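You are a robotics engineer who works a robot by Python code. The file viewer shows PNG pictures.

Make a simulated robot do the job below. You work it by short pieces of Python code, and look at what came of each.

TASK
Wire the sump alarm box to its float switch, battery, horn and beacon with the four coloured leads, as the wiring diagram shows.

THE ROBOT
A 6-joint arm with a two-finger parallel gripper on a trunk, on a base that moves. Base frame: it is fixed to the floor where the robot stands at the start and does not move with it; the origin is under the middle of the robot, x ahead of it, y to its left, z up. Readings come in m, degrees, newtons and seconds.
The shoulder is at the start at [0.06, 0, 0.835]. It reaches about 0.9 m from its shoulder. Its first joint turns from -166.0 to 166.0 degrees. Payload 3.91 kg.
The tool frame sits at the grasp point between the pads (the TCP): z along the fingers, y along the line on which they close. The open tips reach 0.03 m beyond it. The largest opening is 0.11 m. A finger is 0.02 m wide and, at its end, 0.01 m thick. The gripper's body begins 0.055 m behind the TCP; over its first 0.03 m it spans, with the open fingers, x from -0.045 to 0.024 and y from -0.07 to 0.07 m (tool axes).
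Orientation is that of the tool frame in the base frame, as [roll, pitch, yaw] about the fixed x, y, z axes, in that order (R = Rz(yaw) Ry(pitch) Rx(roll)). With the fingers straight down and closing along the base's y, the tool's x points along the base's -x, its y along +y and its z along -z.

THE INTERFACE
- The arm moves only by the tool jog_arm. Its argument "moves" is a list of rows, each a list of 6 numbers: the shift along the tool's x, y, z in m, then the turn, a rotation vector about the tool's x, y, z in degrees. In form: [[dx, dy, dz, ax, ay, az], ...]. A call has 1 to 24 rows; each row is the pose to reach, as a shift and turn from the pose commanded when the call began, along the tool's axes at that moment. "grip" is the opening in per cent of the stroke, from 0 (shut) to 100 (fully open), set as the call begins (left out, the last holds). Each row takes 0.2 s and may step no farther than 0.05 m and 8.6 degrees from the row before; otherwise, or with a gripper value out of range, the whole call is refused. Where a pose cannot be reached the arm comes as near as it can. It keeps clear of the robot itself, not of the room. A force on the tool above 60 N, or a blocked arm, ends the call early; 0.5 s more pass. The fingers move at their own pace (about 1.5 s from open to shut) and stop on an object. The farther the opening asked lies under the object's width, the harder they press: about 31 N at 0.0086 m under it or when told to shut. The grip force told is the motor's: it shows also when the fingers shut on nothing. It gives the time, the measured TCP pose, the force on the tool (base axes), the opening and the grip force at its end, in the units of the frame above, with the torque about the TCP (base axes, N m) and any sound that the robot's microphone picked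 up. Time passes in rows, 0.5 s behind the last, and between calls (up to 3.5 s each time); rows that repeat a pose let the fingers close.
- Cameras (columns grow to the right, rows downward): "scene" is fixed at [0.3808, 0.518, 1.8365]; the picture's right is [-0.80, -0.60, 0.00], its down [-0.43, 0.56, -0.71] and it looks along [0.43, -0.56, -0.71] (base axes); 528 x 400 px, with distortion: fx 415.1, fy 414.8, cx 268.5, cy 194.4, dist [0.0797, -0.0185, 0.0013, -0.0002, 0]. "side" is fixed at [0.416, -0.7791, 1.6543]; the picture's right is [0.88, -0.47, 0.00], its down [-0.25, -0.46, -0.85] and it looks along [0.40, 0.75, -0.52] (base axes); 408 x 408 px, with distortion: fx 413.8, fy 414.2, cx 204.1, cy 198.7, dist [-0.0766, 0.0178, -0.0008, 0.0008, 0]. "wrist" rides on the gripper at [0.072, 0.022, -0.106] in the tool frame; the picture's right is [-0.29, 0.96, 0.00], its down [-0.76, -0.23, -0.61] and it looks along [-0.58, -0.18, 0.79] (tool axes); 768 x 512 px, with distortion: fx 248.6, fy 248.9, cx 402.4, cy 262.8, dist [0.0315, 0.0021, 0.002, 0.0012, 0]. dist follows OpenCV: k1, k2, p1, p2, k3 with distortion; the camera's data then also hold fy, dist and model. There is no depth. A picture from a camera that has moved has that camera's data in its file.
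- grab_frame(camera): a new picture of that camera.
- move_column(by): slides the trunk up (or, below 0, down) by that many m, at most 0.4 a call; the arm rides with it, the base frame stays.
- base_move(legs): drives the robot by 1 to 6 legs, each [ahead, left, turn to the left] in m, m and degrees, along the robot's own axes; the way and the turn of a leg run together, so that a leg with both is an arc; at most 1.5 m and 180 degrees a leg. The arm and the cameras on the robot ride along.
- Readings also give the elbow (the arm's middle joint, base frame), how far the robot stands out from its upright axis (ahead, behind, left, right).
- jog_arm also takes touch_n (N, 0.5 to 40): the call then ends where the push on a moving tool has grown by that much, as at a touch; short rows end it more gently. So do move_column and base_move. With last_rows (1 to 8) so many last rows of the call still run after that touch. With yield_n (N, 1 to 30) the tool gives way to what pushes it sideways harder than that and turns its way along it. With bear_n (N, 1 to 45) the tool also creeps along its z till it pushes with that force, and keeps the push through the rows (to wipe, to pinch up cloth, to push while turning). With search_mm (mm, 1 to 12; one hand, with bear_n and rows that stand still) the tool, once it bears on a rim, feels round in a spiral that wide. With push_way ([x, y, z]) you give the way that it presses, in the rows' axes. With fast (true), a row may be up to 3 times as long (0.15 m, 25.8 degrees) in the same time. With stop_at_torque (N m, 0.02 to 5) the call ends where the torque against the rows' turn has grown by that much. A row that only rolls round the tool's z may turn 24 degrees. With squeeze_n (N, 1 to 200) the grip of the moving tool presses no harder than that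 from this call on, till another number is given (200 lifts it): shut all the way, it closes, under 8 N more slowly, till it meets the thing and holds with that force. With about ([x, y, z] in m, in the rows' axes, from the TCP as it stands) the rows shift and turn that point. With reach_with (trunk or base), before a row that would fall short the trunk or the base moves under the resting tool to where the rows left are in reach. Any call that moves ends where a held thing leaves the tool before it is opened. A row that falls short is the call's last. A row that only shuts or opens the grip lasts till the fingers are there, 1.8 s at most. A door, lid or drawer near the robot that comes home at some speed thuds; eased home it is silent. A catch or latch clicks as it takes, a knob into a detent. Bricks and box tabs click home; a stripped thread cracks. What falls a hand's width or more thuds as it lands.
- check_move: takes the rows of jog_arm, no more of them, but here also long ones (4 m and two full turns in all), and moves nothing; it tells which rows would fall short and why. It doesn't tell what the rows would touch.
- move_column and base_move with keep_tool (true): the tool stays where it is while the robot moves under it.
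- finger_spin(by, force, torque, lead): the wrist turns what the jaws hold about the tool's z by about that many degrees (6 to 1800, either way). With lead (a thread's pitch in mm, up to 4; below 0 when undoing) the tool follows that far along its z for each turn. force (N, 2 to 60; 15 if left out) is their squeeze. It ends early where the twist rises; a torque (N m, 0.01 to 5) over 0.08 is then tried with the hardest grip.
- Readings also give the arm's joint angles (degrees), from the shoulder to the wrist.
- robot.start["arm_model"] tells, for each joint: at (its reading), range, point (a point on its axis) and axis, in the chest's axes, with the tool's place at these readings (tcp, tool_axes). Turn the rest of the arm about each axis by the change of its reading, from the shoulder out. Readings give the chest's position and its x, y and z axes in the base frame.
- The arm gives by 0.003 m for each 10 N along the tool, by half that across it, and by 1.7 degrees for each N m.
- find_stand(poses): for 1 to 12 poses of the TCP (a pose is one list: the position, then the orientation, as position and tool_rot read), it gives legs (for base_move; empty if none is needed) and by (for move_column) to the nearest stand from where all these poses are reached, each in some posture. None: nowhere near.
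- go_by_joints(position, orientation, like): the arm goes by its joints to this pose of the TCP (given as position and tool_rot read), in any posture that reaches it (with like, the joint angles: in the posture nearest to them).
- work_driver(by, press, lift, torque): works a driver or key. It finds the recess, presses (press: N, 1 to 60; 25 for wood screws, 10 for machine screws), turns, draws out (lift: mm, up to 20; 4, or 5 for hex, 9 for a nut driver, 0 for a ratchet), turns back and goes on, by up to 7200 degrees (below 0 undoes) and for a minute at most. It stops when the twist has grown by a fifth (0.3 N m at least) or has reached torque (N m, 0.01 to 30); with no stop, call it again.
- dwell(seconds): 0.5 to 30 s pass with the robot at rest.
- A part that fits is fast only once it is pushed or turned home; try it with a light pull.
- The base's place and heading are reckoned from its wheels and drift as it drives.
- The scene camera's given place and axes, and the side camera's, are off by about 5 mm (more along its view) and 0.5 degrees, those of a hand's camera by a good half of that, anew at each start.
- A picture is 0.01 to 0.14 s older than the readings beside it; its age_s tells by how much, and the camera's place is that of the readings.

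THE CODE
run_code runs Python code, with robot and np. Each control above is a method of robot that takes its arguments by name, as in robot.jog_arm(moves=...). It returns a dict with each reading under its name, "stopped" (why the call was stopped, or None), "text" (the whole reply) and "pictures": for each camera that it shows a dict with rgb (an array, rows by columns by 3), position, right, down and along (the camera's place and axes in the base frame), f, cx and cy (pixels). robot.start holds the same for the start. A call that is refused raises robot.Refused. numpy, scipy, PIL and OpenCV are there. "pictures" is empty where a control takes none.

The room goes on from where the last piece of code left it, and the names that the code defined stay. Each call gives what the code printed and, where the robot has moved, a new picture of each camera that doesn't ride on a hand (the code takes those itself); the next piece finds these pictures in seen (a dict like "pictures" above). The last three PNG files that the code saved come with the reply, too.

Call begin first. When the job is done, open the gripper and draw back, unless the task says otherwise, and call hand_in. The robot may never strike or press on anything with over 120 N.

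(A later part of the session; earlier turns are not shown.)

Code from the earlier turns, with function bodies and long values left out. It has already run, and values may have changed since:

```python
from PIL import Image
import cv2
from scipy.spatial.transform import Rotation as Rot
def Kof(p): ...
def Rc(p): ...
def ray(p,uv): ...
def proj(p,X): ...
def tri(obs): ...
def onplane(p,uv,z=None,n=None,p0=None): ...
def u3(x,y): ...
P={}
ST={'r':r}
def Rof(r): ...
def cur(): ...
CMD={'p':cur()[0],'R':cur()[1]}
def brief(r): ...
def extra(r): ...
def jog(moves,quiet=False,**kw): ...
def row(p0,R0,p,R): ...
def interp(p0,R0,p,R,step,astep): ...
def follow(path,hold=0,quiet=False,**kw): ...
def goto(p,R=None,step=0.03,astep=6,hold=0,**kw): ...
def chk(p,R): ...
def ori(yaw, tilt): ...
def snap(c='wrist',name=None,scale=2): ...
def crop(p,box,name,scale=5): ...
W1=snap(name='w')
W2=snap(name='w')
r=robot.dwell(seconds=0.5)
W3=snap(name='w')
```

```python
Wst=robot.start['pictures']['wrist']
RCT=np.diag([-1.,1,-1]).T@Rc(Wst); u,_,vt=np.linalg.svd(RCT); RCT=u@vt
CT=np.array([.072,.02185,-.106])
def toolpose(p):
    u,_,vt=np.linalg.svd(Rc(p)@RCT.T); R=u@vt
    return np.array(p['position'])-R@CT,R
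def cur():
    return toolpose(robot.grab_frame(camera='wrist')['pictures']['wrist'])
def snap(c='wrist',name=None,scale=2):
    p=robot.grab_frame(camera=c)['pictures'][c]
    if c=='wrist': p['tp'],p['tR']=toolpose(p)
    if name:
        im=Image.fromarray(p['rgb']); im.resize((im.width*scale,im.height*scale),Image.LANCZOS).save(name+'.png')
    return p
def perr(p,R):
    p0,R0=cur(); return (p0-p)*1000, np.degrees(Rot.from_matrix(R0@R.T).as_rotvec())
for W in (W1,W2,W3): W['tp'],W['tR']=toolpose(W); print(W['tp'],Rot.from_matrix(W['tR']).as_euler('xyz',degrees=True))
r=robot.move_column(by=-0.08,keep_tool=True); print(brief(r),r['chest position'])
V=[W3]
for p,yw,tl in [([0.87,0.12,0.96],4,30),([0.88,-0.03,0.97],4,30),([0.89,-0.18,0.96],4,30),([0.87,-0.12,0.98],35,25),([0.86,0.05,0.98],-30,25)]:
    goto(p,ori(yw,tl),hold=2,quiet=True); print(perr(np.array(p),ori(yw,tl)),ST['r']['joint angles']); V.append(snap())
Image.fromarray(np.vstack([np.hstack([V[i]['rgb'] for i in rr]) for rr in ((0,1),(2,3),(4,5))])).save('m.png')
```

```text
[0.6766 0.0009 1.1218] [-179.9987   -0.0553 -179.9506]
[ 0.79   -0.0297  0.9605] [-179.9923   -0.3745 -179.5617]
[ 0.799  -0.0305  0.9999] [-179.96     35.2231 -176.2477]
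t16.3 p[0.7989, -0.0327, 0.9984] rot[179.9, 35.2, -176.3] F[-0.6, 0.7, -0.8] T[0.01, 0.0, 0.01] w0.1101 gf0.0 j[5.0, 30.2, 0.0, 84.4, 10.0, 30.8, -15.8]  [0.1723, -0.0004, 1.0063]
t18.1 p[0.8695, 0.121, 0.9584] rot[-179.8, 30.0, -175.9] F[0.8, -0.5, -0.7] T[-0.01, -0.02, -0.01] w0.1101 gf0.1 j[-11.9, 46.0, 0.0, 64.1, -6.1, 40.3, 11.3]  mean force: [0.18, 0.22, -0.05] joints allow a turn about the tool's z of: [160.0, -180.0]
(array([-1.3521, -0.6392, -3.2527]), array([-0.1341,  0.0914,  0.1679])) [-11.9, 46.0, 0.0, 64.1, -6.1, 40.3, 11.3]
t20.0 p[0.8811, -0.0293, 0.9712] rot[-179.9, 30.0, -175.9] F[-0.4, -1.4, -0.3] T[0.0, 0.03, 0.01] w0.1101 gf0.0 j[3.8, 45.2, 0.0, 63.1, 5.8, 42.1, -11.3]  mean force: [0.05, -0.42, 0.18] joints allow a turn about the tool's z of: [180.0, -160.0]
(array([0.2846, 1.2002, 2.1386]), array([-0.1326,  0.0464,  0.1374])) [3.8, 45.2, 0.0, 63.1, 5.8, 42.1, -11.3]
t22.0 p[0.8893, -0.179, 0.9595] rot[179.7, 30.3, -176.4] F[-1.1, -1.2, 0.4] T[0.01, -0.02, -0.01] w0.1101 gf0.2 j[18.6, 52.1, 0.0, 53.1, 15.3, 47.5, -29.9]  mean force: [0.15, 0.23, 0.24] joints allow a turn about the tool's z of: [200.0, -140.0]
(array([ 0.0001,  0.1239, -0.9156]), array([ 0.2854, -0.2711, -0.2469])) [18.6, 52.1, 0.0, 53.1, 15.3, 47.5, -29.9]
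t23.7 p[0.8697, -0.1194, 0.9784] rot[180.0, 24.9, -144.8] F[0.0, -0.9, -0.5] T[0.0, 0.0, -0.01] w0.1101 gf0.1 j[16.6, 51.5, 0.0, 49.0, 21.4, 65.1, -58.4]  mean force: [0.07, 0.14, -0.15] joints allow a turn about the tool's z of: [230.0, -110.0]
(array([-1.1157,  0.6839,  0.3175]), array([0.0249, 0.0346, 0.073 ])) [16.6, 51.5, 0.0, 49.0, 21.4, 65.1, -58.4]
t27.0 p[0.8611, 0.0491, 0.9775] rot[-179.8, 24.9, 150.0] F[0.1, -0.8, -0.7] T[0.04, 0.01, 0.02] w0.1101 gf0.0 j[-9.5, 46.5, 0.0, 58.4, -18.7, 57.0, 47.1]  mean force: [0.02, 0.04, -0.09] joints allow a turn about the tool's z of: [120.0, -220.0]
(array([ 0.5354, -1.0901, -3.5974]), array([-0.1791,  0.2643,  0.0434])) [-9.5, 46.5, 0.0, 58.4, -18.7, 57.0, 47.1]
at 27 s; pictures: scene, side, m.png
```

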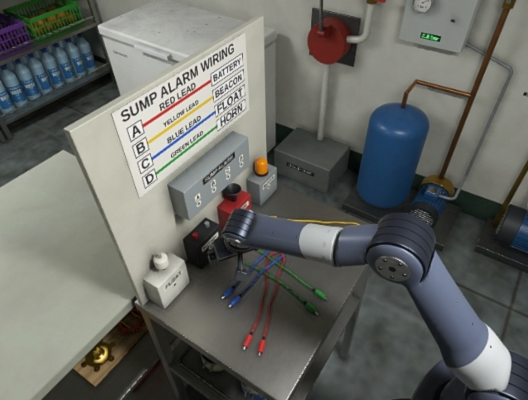

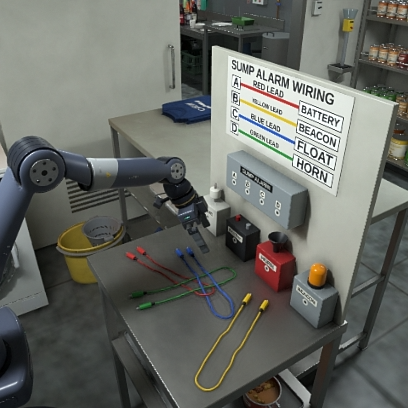

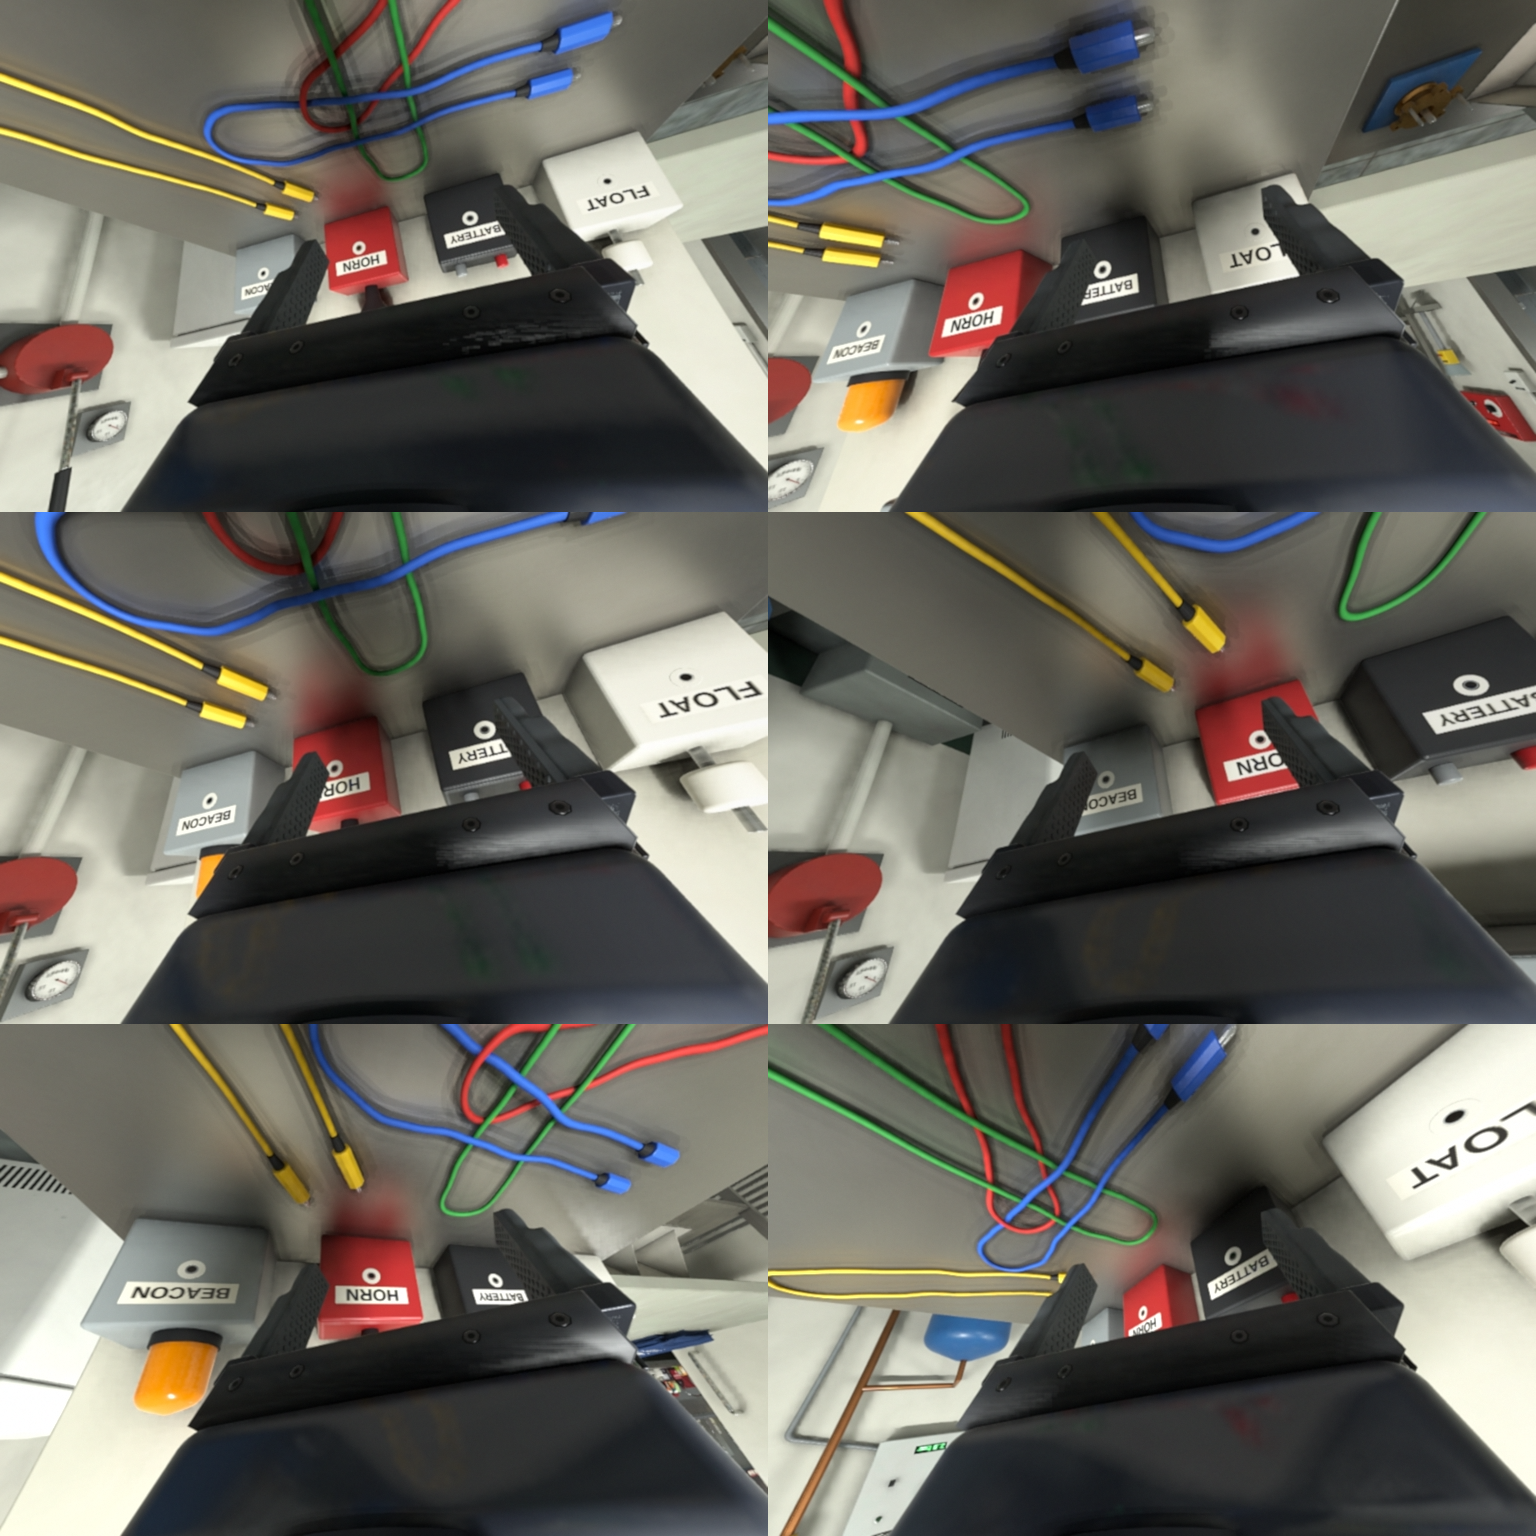

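```python
AM=robot.start['arm_model']
def fk(j,chest=None,ax=None):
    R=np.eye(3);t=np.zeros(3)
    for i in range(7):
        a=np.array(AM['axis'][i]);
        if np.linalg.norm(a)<.5: continue
        Ri=Rot.from_rotvec(a/np.linalg.norm(a)*np.radians(j[i]-AM['at'][i])).as_matrix();pt=np.array(AM['point'][i])
        t=t+R@(pt-Ri@pt);R=R@Ri
    p=R@np.array(AM['tcp'])+t;Rt=R@np.array(AM['tool_axes']).T
    if chest is not None:
        A=np.array(ax).T; p=np.array(chest)+A@p;Rt=A@Rt
    return p,Rt
def meas():
    r=ST['r'];p1,R1=np.array(r['position']),Rof(r);p2,R2=toolpose(robot.grab_frame(camera='wrist')['pictures']['wrist'])
    return (p1+p2)/2,Rot.from_matrix([R1,R2]).mean().as_matrix()
def resync(): CMD['p'],CMD['R']=meas()
def cur(): return CMD['p'].copy(),CMD['R'].copy()
def extra(r):
    keys=['time:','position:','tool_rot:','force:','wrist_torque:','grip_width:','grip_force:','joint angles:','elbow:','trunk travel','robot x, y','stands out','chest ','joints allow','mean force']
    return [l for l in r['text'].split('\n') if l.strip() and not any(l.startswith(k) for k in keys)]
def jog(moves,quiet=False,**kw):
    r=robot.jog_arm(moves=[[float(x) for x in m] for m in moves],**kw); ST['r']=r
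    ex=extra(r)
    if not quiet or r['stopped'] or ex: print(brief(r),r.get('mean force',''),*ex)
    m=np.array(moves[-1],float)
    if r['stopped'] or 'bear_n' in kw or 'yield_n' in kw: resync()
    else:
        CMD['p']=CMD['p']+CMD['R']@m[:3]; CMD['R']=CMD['R']@Rot.from_rotvec(np.radians(m[3:])).as_matrix()
    return r
def snap(c='wrist',name=None,scale=2):
    p=robot.grab_frame(camera=c)['pictures'][c]
    if c=='wrist': p['tp'],p['tR']=toolpose(p); p['cp'],p['cR']=cur(); p['r']=ST['r']
    if name:
        im=Image.fromarray(p['rgb']); im.resize((im.width*scale,im.height*scale),Image.LANCZOS).save(name+'.png')
    return p
resync()
V2=[]
for p,yw,tl in [([0.85,0.0,1.16],4,35),([0.89,0.04,1.15],4,30),([0.90,-0.09,1.15],4,30),([0.87,-0.06,1.14],25,45),([0.87,0.0,1.14],-20,45),([0.80,-0.03,1.04],4,60),
     ([0.90,0.189,0.95],4,30),([0.91,0.043,0.95],4,30),([0.92,-0.105,0.95],4,30),([0.92,-0.25,0.95],4,30),([0.84,-0.05,1.0],4,20),([0.82,-0.03,1.0],4,40)]:
    goto(p,ori(yw,tl),hold=3,quiet=True); w=snap(); V2.append(w); r=ST['r']
    f=fk(r['joint angles'],r['chest position'],r['chest axes'])[0]
    print('cam',np.round((w['tp']-p)*1e3,1),'read',np.round((np.array(r['position'])-p)*1e3,1),'fk',np.round((f-p)*1e3,1),'chest',r['chest position'],r['trunk travel left (down, up)'],r['robot x, y, heading'])
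Image.fromarray(np.vstack([np.hstack([V2[i]['rgb'] for i in rr]) for rr in ((0,1),(2,3),(4,5))])).save('m.png')
Image.fromarray(np.vstack([np.hstack([V2[i+6]['rgb'] for i in rr]) for rr in ((0,1),(2,3),(4,5))])).save('m2.png')
```

```text
cam [0.4 0.3 1.3] read [-0.2 -0.5  1.7] fk [-0.  -1.1  1.5] chest [0.1724, -0.0003, 1.0062] [-0.443, 0.147] [0.1706, -0.0038, -0.0]
cam [ 1.9 -1.3  0.6] read [ 1.8 -1.3  0.2] fk [ 1.5 -1.9  1.3] chest [0.1726, -0.0002, 1.0062] [-0.443, 0.147] [0.1706, -0.0038, -0.0]
cam [-0.2  0.7  1.6] read [0.5 0.3 0.3] fk [ 0.  -1.   2.2] chest [0.1726, -0.0005, 1.0062] [-0.443, 0.147] [0.1706, -0.0038, -0.0]
cam [-0.9  0.7  1.7] read [0.4 0.6 0.7] fk [-0.5 -1.4  2.7] chest [0.1724, -0.0005, 1.0062] [-0.443, 0.147] [0.1706, -0.0038, -0.0]
cam [-0.2  0.3  3.1] read [-0.2 -0.3  4.2] fk [-0.1 -0.7  4.3] chest [0.1724, -0.0002, 1.0062] [-0.443, 0.147] [0.1706, -0.0038, -0.0]
cam [-0.5  1.1  1.2] read [0.2 1.  0.8] fk [-0.4 -0.3  1.9] chest [0.1722, -0.0004, 1.0062] [-0.443, 0.147] [0.1706, -0.0038, -0.0]
cam [0.7 1.2 2.4] read [0.6 1.1 1.4] fk [0.6 1.4 1.6] chest [0.1731, 0.0015, 1.0053] [-0.443, 0.147] [0.1706, -0.0038, -0.0]
cam [ 1.  -0.7 -0.3] read [0.2 1.5 0.2] fk [ 1.   0.8 -0.2] chest [0.1731, 0.0011, 1.0053] [-0.443, 0.147] [0.1706, -0.0038, -0.0]
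cam [-0.7  0.4  1.1] read [-1.6  1.   1.3] fk [-0.9  1.5  2.2] chest [0.1734, 0.0014, 1.006] [-0.443, 0.147] [0.1706, -0.0038, -0.0]
cam [ 0.5  0.5 -1.5] read [ 0.9  0.3 -0.3] fk [ 0.5  2.1 -0.3] chest [0.1735, 0.0011, 1.006] [-0.443, 0.147] [0.1706, -0.0038, -0.0]
cam [0.6 0.1 2.2] read [2.4 0.  1.9] fk [1.6 1.7 1.8] chest [0.1732, 0.0016, 1.006] [-0.443, 0.147] [0.1706, -0.0038, -0.0]
cam [-0.9  1.1  1.3] read [-0.2  1.3  1.7] fk [0.6 2.7 1.4] chest [0.173, 0.0016, 1.006] [-0.443, 0.147] [0.1706, -0.0038, -0.0]
at 52 s; pictures: scene, side, m.png, m2.png
```

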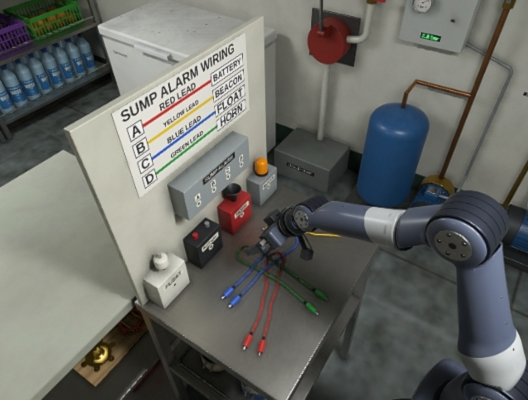

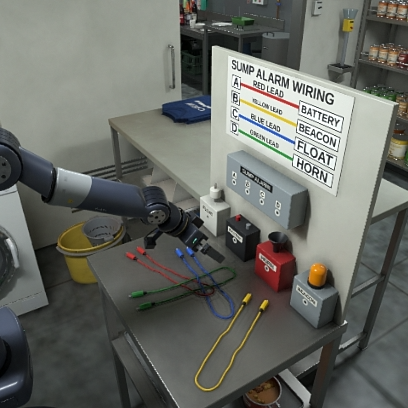

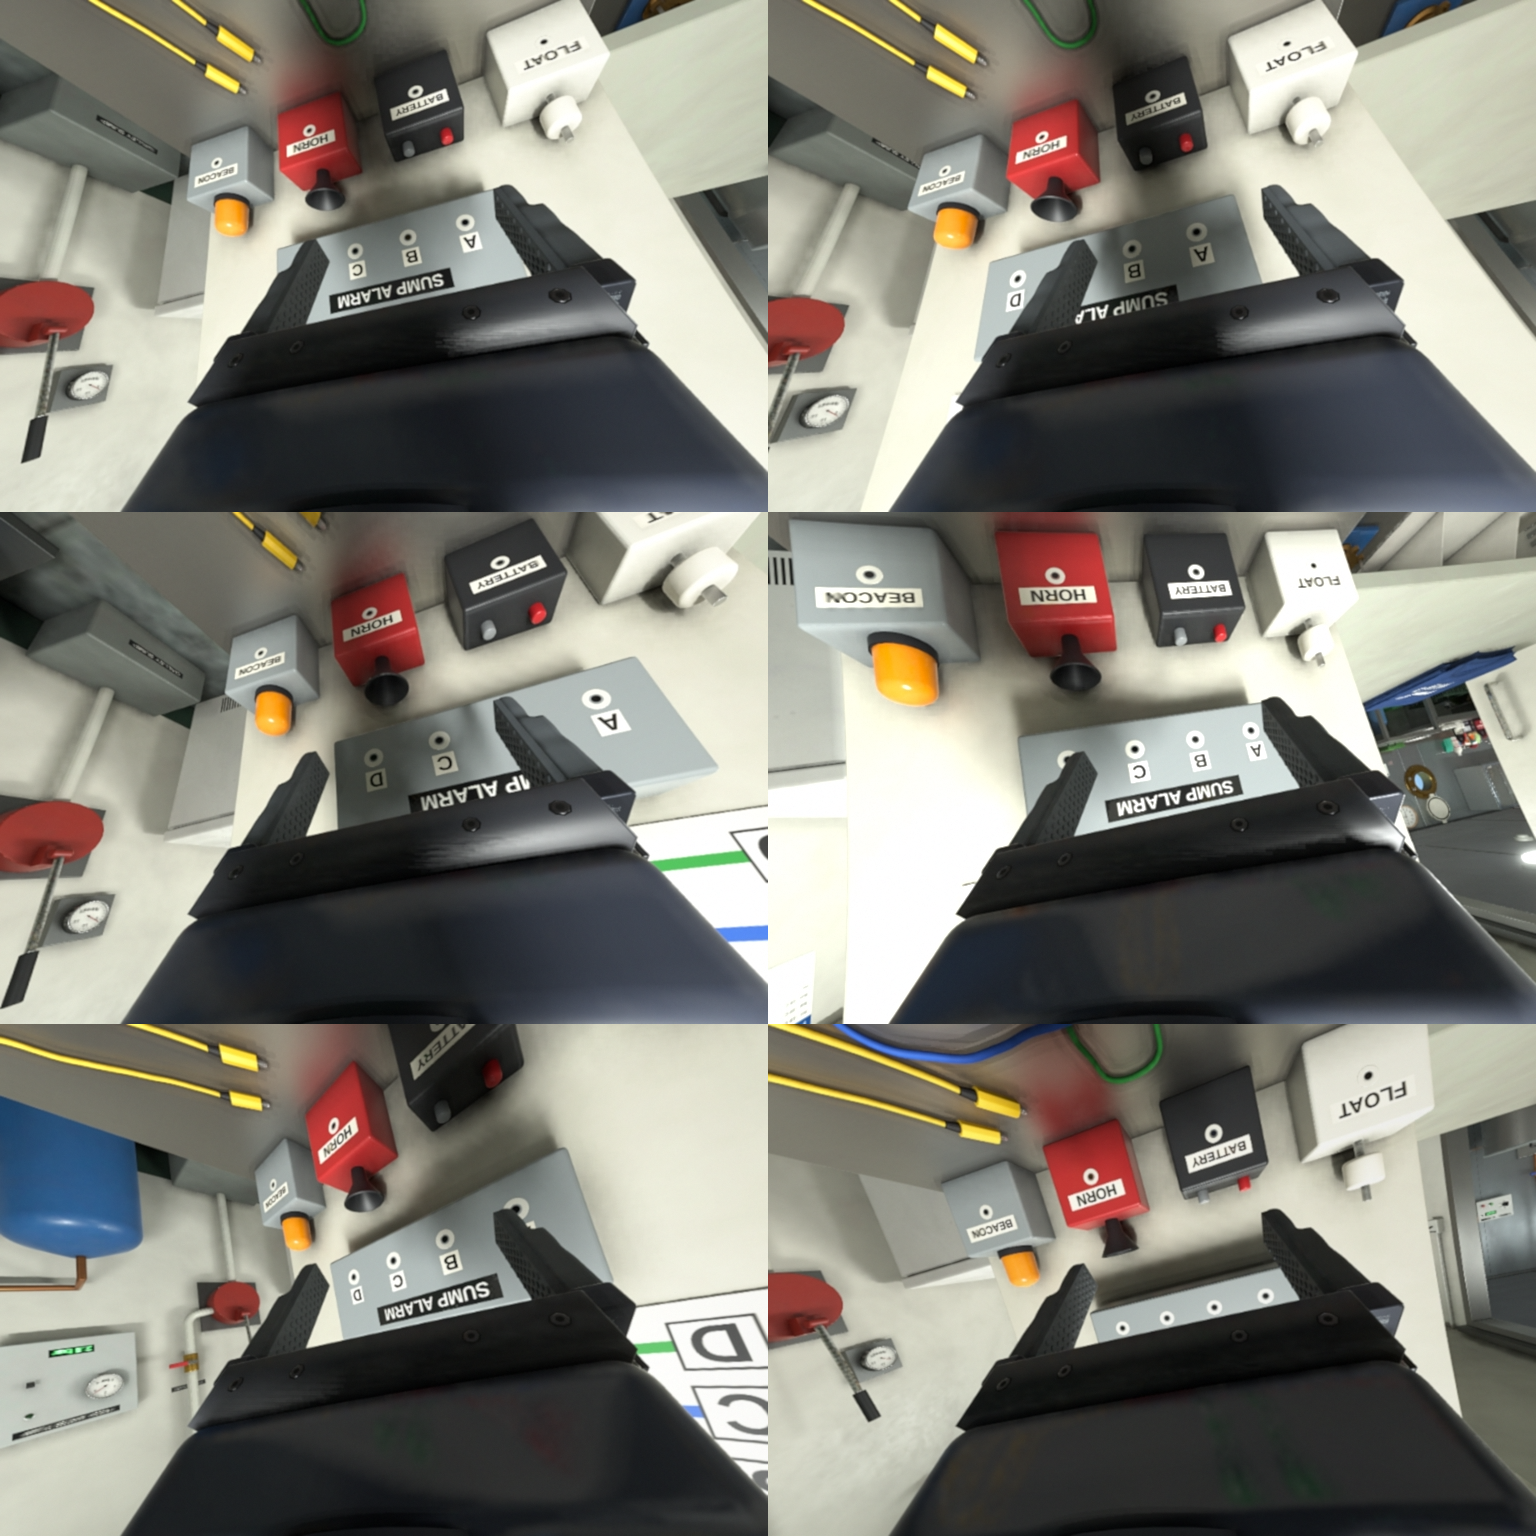

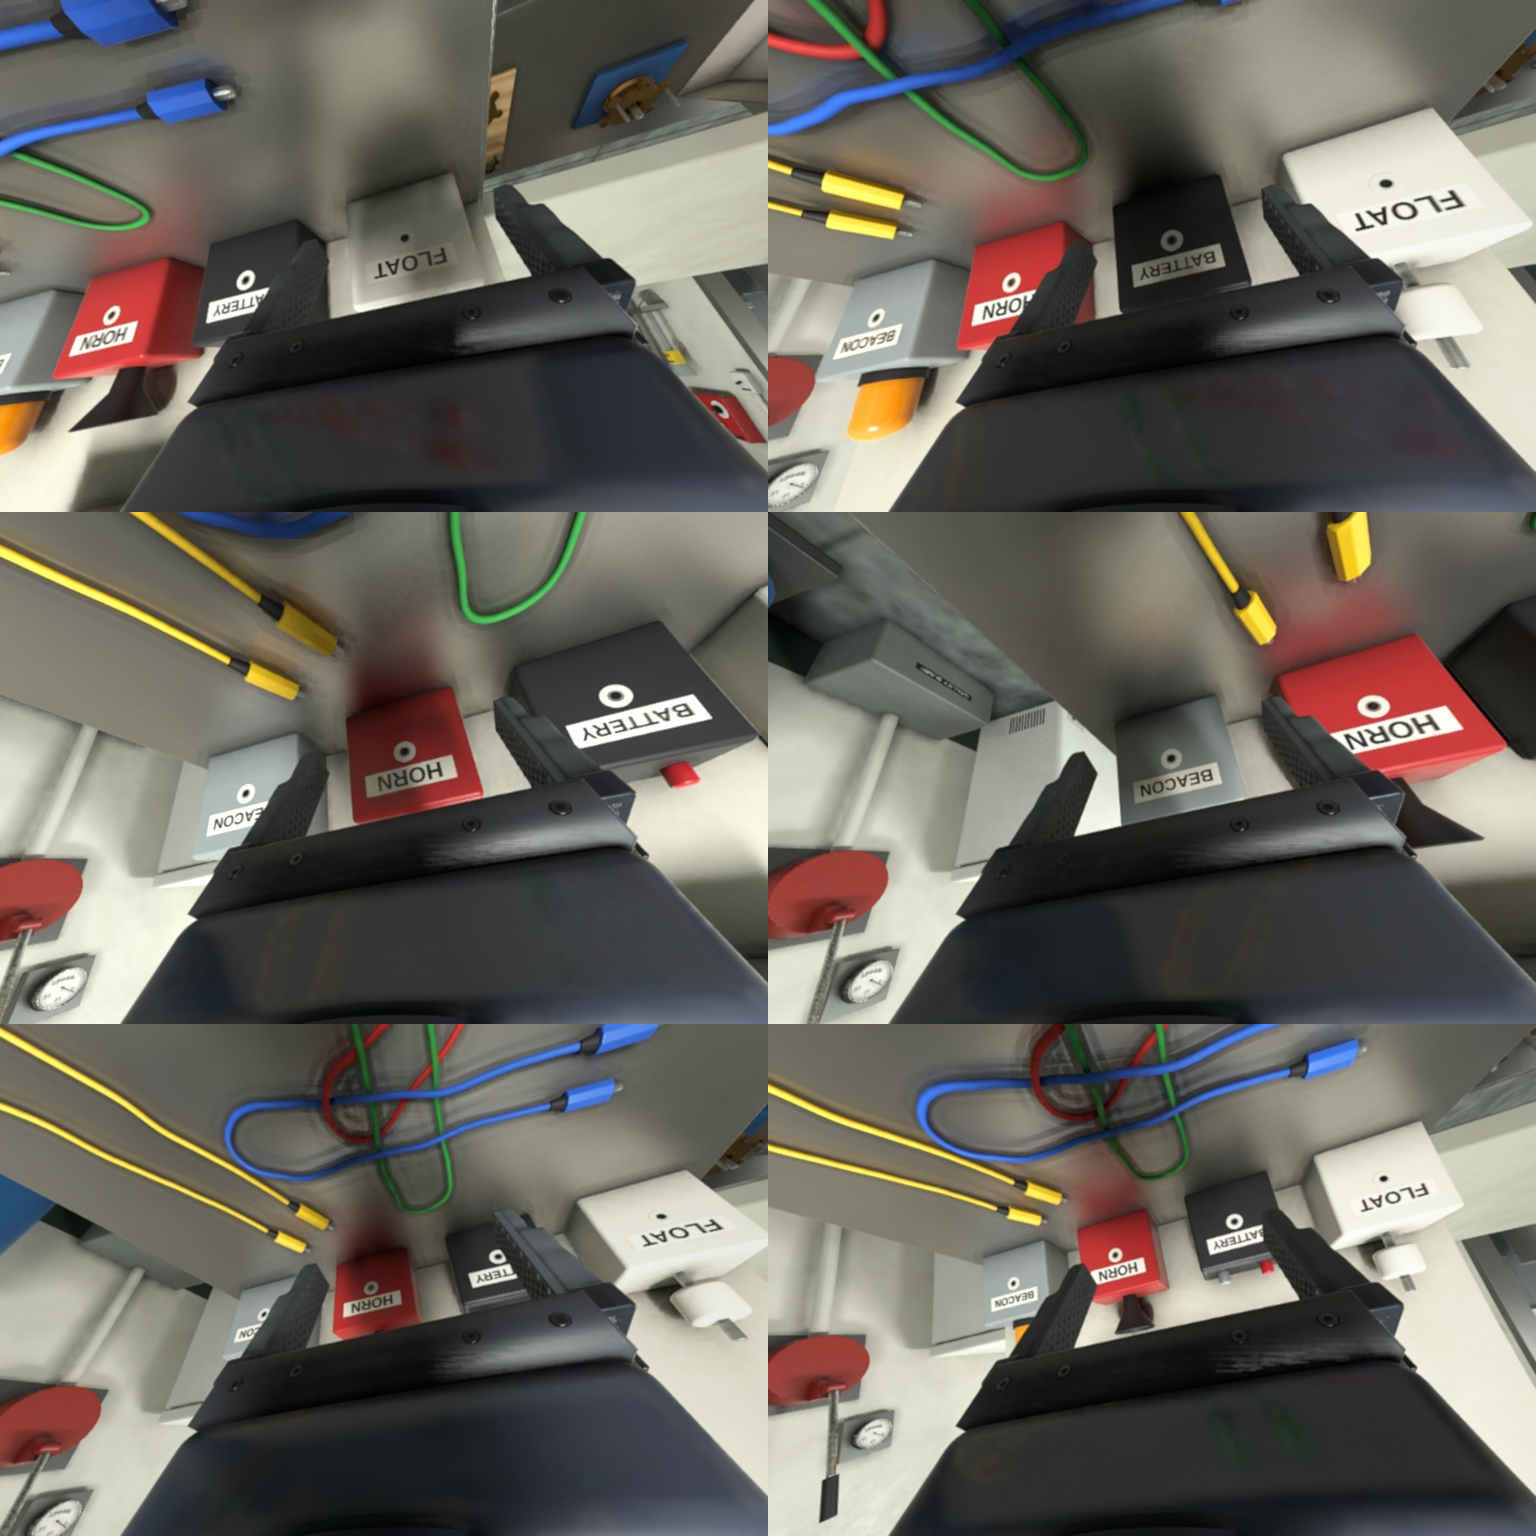

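```python
from scipy.optimize import least_squares
from scipy import ndimage as ndi
def mont(lst):
    out=[]
    for i,d in enumerate(lst):
        ox,oy=768*(i%2),512*(i//2); out.append({k:(v[0]-ox,v[1]-oy) for k,v in d.items()})
    return out
O=mont([dict(beac=(263,273),horn=(359,247),batt=(470,218),float=(607,181)),dict(beac=(864,329),horn=(976,301),batt=(1103,269),float=(1255,231)),
 dict(beac=(209,800),horn=(335,768),batt=(485,729),float=(686,677)),dict(horn=(1260,739),batt=(1469,685)),
 dict(beac=(191,1269),horn=(371,1275),batt=(495,1280)),dict(horn=(1143,1312),batt=(1233,1256),float=(1455,1116))])
O+=mont([dict(beac=(217,163),horn=(309,130),batt=(416,92),float=(544,42),A=(465,222),B=(408,237),C=(355,251)),
 dict(beac=(945,171),horn=(1042,137),batt=(1160,95),float=(1298,42),A=(1196,231),B=(1132,248),D=(1018,278)),
 dict(beac=(261,653),horn=(370,612),batt=(501,562),A=(596,698),C=(439,740),D=(374,757)),
 dict(beac=(869,574),horn=(1054,575),batt=(1197,572),float=(1313,565),A=(1251,730),B=(1195,739),C=(1135,749)),
 dict(beac=(273,1185),horn=(333,1126),B=(445,1239),C=(393,1260),D=(354,1277)),
 dict(beac=(986,1211),horn=(1090,1176),batt=(1214,1133),float=(1368,1075),A=(1265,1295),B=(1214,1307),C=(1167,1318),D=(1122,1328))])
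O+=mont([dict(horn=(112,315),batt=(245,280),float=(404,238)),dict(beac=(876,317),horn=(1012,282),batt=(1171,240),float=(1386,183)),
 dict(beac=(246,792),horn=(404,751),batt=(616,695)),dict(beac=(1171,758),horn=(1373,705)),
 dict(beac=(264,1314),horn=(371,1287),batt=(498,1256),float=(661,1216)),dict(beac=(1013,1283),horn=(1115,1254),batt=(1234,1221),float=(1383,1178))])
VV=V+V2
def gray(p): return p['rgb'].astype(float).mean(2)
def darkc(p,uv,rad=5):
    g=gray(p); c=np.array(uv,float)
    yy,xx=np.mgrid[0:g.shape[0],0:g.shape[1]]
    for it in range(5):
        m=(xx-c[0])**2+(yy-c[1])**2<=rad**2
        v=g[m]; th=v.min()+0.45*(np.percentile(v,95)-v.min())
        w=np.clip(th-v,0,None); c=np.array([(w*xx[m]).sum(),(w*yy[m]).sum()])/w.sum()
    return c
tiles=[];OB=[]
for i,(w,o) in enumerate(zip(VV,O)):
    for k,uv in o.items():
        d=(P[k]-w['position'])@w['along']; c=darkc(w,uv,rad=max(3,min(6,248*.0042/d)))
        OB.append((i,k,c))
        t=cv2.warpAffine(w['rgb'],np.array([[4,0,64-4*c[0]],[0,4,64-4*c[1]]]),(128,128),flags=cv2.INTER_CUBIC); cv2.circle(t,(64,64),1,(0,255,0),-1); tiles.append(t)
while len(tiles)%12: tiles.append(tiles[0]*0)
Image.fromarray(np.vstack([np.hstack(tiles[i:i+12]) for i in range(0,len(tiles),12)])).save('t.png')
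names=['A','B','C','D','float','batt','horn','beac']
def tpose(w):
    if 'r' in w:
        r=w['r']; return (w['tp']+np.array(r['position']))/2,Rot.from_matrix([w['tR'],Rof(r)]).mean().as_matrix()
    return w['tp'],w['tR']
def camat(w,p,R,m):
    q=dict(w); Rm=R@RCT@Rot.from_rotvec(m[3:6]).as_matrix(); q['position']=p+R@(CT+m[:3]); q['right'],q['down'],q['along']=Rm.T; return q
TP=[tpose(w) for w in VV]
def res(x):
    m=x[:6];X=x[6:30].reshape(8,3);D=x[30:].reshape(-1,6);out=[]
    cams=[camat(w,p+d[:3],Rot.from_rotvec(d[3:]).as_matrix()@R,m) for w,(p,R),d in zip(VV,TP,D)]
    for i,k,c in OB: out+=list((proj(cams[i],X[names.index(k)])[0]-c)/0.3)
    return np.r_[out,(D/np.array([.0007]*3+[.002]*3)).ravel(),m/np.array([.003]*3+[.005]*3)]
x0=np.r_[np.zeros(6),np.array([P[k] for k in names]).ravel(),np.zeros(6*len(VV))]
s=least_squares(res,x0,x_scale=.001,loss='soft_l1',f_scale=2)
cov=np.linalg.inv(s.jac.T@s.jac);sd=np.sqrt(np.diag(cov))
MM=s.x[:6];print('mount mm',MM[:3]*1e3,sd[:3]*1e3,'deg',np.degrees(MM[3:]),np.degrees(sd[3:6]))
SK={k:s.x[6+3*i:9+3*i] for i,k in enumerate(names)}
for i,k in enumerate(names): print(k,SK[k],sd[6+3*i:9+3*i]*1e3)
print('px rms',np.sqrt(np.mean((s.fun[:2*len(OB)]*.3)**2)))
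D=s.x[30:].reshape(-1,6);print(np.c_[D[:,:3]*1e3,np.degrees(D[:,3:])].round(2))
X=np.array([SK[k] for k in names]);u,sv,vt=np.linalg.svd(X-X.mean(0));print(vt[2],(X-X.mean(0))@vt[2])
```

```text
mount mm [ 2.3849  0.8676 -1.4044] [0.8594 0.9585 1.1041] deg [-0.2587 -0.1102  0.2108] [0.1054 0.1065 0.0833]
A [0.961  0.0553 1.1006] [0.8898 0.9662 1.3093]
B [ 0.9653 -0.0042  1.1006] [0.8545 0.9387 1.2985]
C [ 0.9694 -0.0638  1.1007] [0.8569 0.9424 1.303 ]
D [ 0.9735 -0.1235  1.1006] [0.9362 0.988  1.3258]
float [0.953  0.1872 0.9126] [0.9335 0.9232 1.3321]
batt [0.9632 0.0396 0.9125] [0.732  0.9162 1.2697]
horn [ 0.9731 -0.1082  0.9126] [0.7522 0.9045 1.2796]
beac [ 0.9828 -0.2559  0.9128] [0.9773 0.9268 1.3498]
px rms 0.7863283610762537
[[ 0.03 -0.12  0.27  0.03 -0.02 -0.04]
 [ 0.14  0.92  0.85 -0.02 -0.04 -0.02]
 [-0.28  0.18 -0.74 -0.    0.03  0.03]
 [ 0.06  0.34 -0.29 -0.03  0.01 -0.  ]
 [ 0.49 -0.26 -0.62 -0.07  0.01  0.03]
 [-0.29  0.25  0.37 -0.01 -0.01  0.01]
 [-0.22  0.3   0.02  0.07  0.01  0.04]
 [ 1.52 -0.35 -1.44 -0.17 -0.06 -0.19]
 [ 0.08 -0.5  -0.06 -0.01 -0.04  0.01]
 [-0.56 -0.48  0.77  0.02  0.02  0.03]
 [ 0.53 -0.06 -0.48  0.02 -0.04  0.08]
 [-0.2  -0.42  0.43  0.04  0.02  0.04]
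 [-0.33 -0.08 -0.03 -0.02  0.01 -0.04]
 [ 0.16  0.15 -0.11  0.01  0.   -0.03]
 [-0.32 -0.37  0.36  0.01 -0.   -0.02]
 [-0.17  0.15  0.83  0.02 -0.02  0.02]
 [-0.41  0.28  0.    0.01  0.02  0.02]
 [ 0.23  0.15 -0.37  0.02  0.02  0.02]]
[0.9977 0.0674 0.0036] [-0.0002  0.      0.      0.0002 -0.0001  0.0002  0.0001 -0.0002]
at 52 s; pictures: t.png
```

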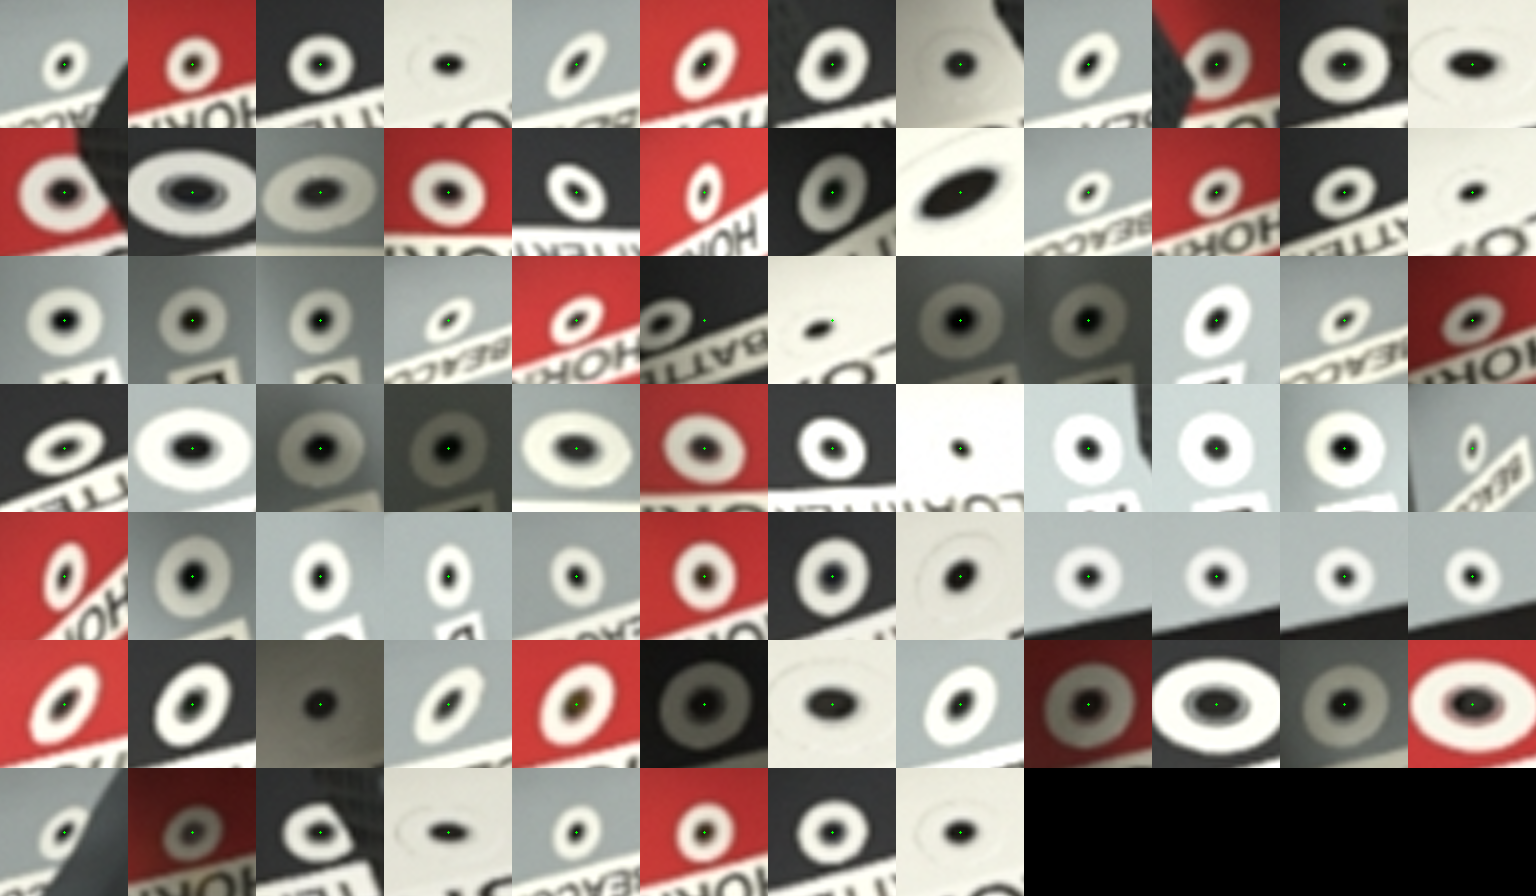

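```python
e=np.abs(s.fun[:2*len(OB)].reshape(-1,2)*.3).max(1); print([(OB[i][:2],round(e[i],1)) for i in np.where(e>.6)[0]])
OB=[o for o,ee in zip(OB,e) if ee<1.5]
s=least_squares(res,s.x,x_scale=.001)
MM=s.x[:6];print('mount mm',MM[:3]*1e3,'deg',np.degrees(MM[3:]),'rms',np.sqrt(np.mean((s.fun[:2*len(OB)]*.3)**2)))
SK={k:s.x[6+3*i:9+3*i] for i,k in enumerate(names)}
for k in names: print(k,SK[k])
X=np.array([SK[k] for k in names]);u,sv,vt=np.linalg.svd(X-X.mean(0));print(vt[2],(X-X.mean(0))@vt[2])
def wcam(w): 
    p,R=tpose(w); return camat(w,p,R,MM)
def tcam(w): return camat(w,np.zeros(3),np.eye(3),MM)
def overlay(w,cam,polys,box,name,scale=6,pts=()):
    im=cv2.resize(np.ascontiguousarray(w['rgb'][box[1]:box[3],box[0]:box[2]]),None,fx=scale,fy=scale,interpolation=cv2.INTER_CUBIC)
    f=lambda X:((proj(cam,X)-box[:2]+.5)*scale-.5)
    for pl in polys: cv2.polylines(im,[np.round(f(pl)*16).astype(np.int32)],False,(255,0,255),1,cv2.LINE_AA,4)
    for x in pts: cv2.circle(im,tuple(np.round(f(x)[0]).astype(int)),3,(0,255,255),-1)
    if name: Image.fromarray(im).save(name+'.png')
    return im
def fingers(wd):
    out=[]
    for sg in (1,-1):
        y=sg*wd/2; out.append([[.01,y,-.02],[.01,y,.03],[-.01,y,.03],[-.01,y,-.02]]); out.append([[.01,y,.03],[.01,y+sg*.01,.03],[.01,y+sg*.01,.015]])
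    return out
goto([0.72,0.14,0.97],ori(4,0),hold=2)
ims=[]
for g in (100,30,0):
    jog([[0]*6]*3,grip=g); w=snap(); ims.append(overlay(w,tcam(w),fingers(ST['r']['grip_width']),(280,170,560,290),None,5))
Image.fromarray(np.vstack(ims)).save('f.png')
crop(snap('side'),(80,150,220,290),'s',7)
```

```text
[((7, 'batt'), np.float64(9.8)), ((7, 'float'), np.float64(0.9)), ((7, 'A'), np.float64(0.7))]
mount mm [ 2.3959  0.8358 -1.4473] deg [-0.2815 -0.1212  0.2197] rms 0.13157676726856515
A [0.961  0.0552 1.1007]
B [ 0.9654 -0.0043  1.1007]
C [ 0.9693 -0.064   1.1008]
D [ 0.9735 -0.1237  1.1007]
float [0.9532 0.1872 0.9126]
batt [0.9632 0.0395 0.9126]
horn [ 0.973  -0.1084  0.9127]
beac [ 0.9827 -0.256   0.913 ]
[0.9978 0.0668 0.0039] [-0.0003  0.0001  0.      0.0002 -0.      0.0001  0.     -0.0002]
t54.2 p[0.7202, 0.143, 0.9697] rot[-180.0, 0.0, -176.1] F[-0.9, -0.9, -0.6] T[0.0, -0.03, 0.01] w0.1101 gf0.1 j[-16.3, 37.8, 0.0, 71.2, 0.0, 71.0, 12.3]  [-0.31, -0.15, 0.15]
t54.9 p[0.7202, 0.143, 0.9698] rot[-180.0, 0.0, -176.1] F[0.7, 0.5, 0.7] T[0.0, -0.01, -0.04] w0.1101 gf0.1 j[-16.3, 37.8, 0.0, 71.2, 0.0, 71.0, 12.3]  [-0.07, -0.1, 0.14]
t56.7 p[0.7204, 0.1425, 0.9701] rot[-179.9, -0.1, -176.1] F[0.6, 0.0, -0.1] T[0.01, -0.01, 0.03] w0.0327 gf0.0 j[-16.3, 37.8, 0.0, 71.0, -0.1, 71.2, 12.3]  [0.09, 0.01, -0.07]
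t58.1 p[0.7201, 0.1427, 0.968] rot[-179.9, -0.1, -175.9] F[-0.7, -0.3, -0.2] T[-0.01, -0.01, 0.01] w0.0000 gf24.0 j[-16.3, 37.7, 0.0, 71.1, 0.0, 71.0, 12.2]  [-0.15, -0.14, 0.03]
at 58 s; pictures: scene, side, f.png, s.png
```

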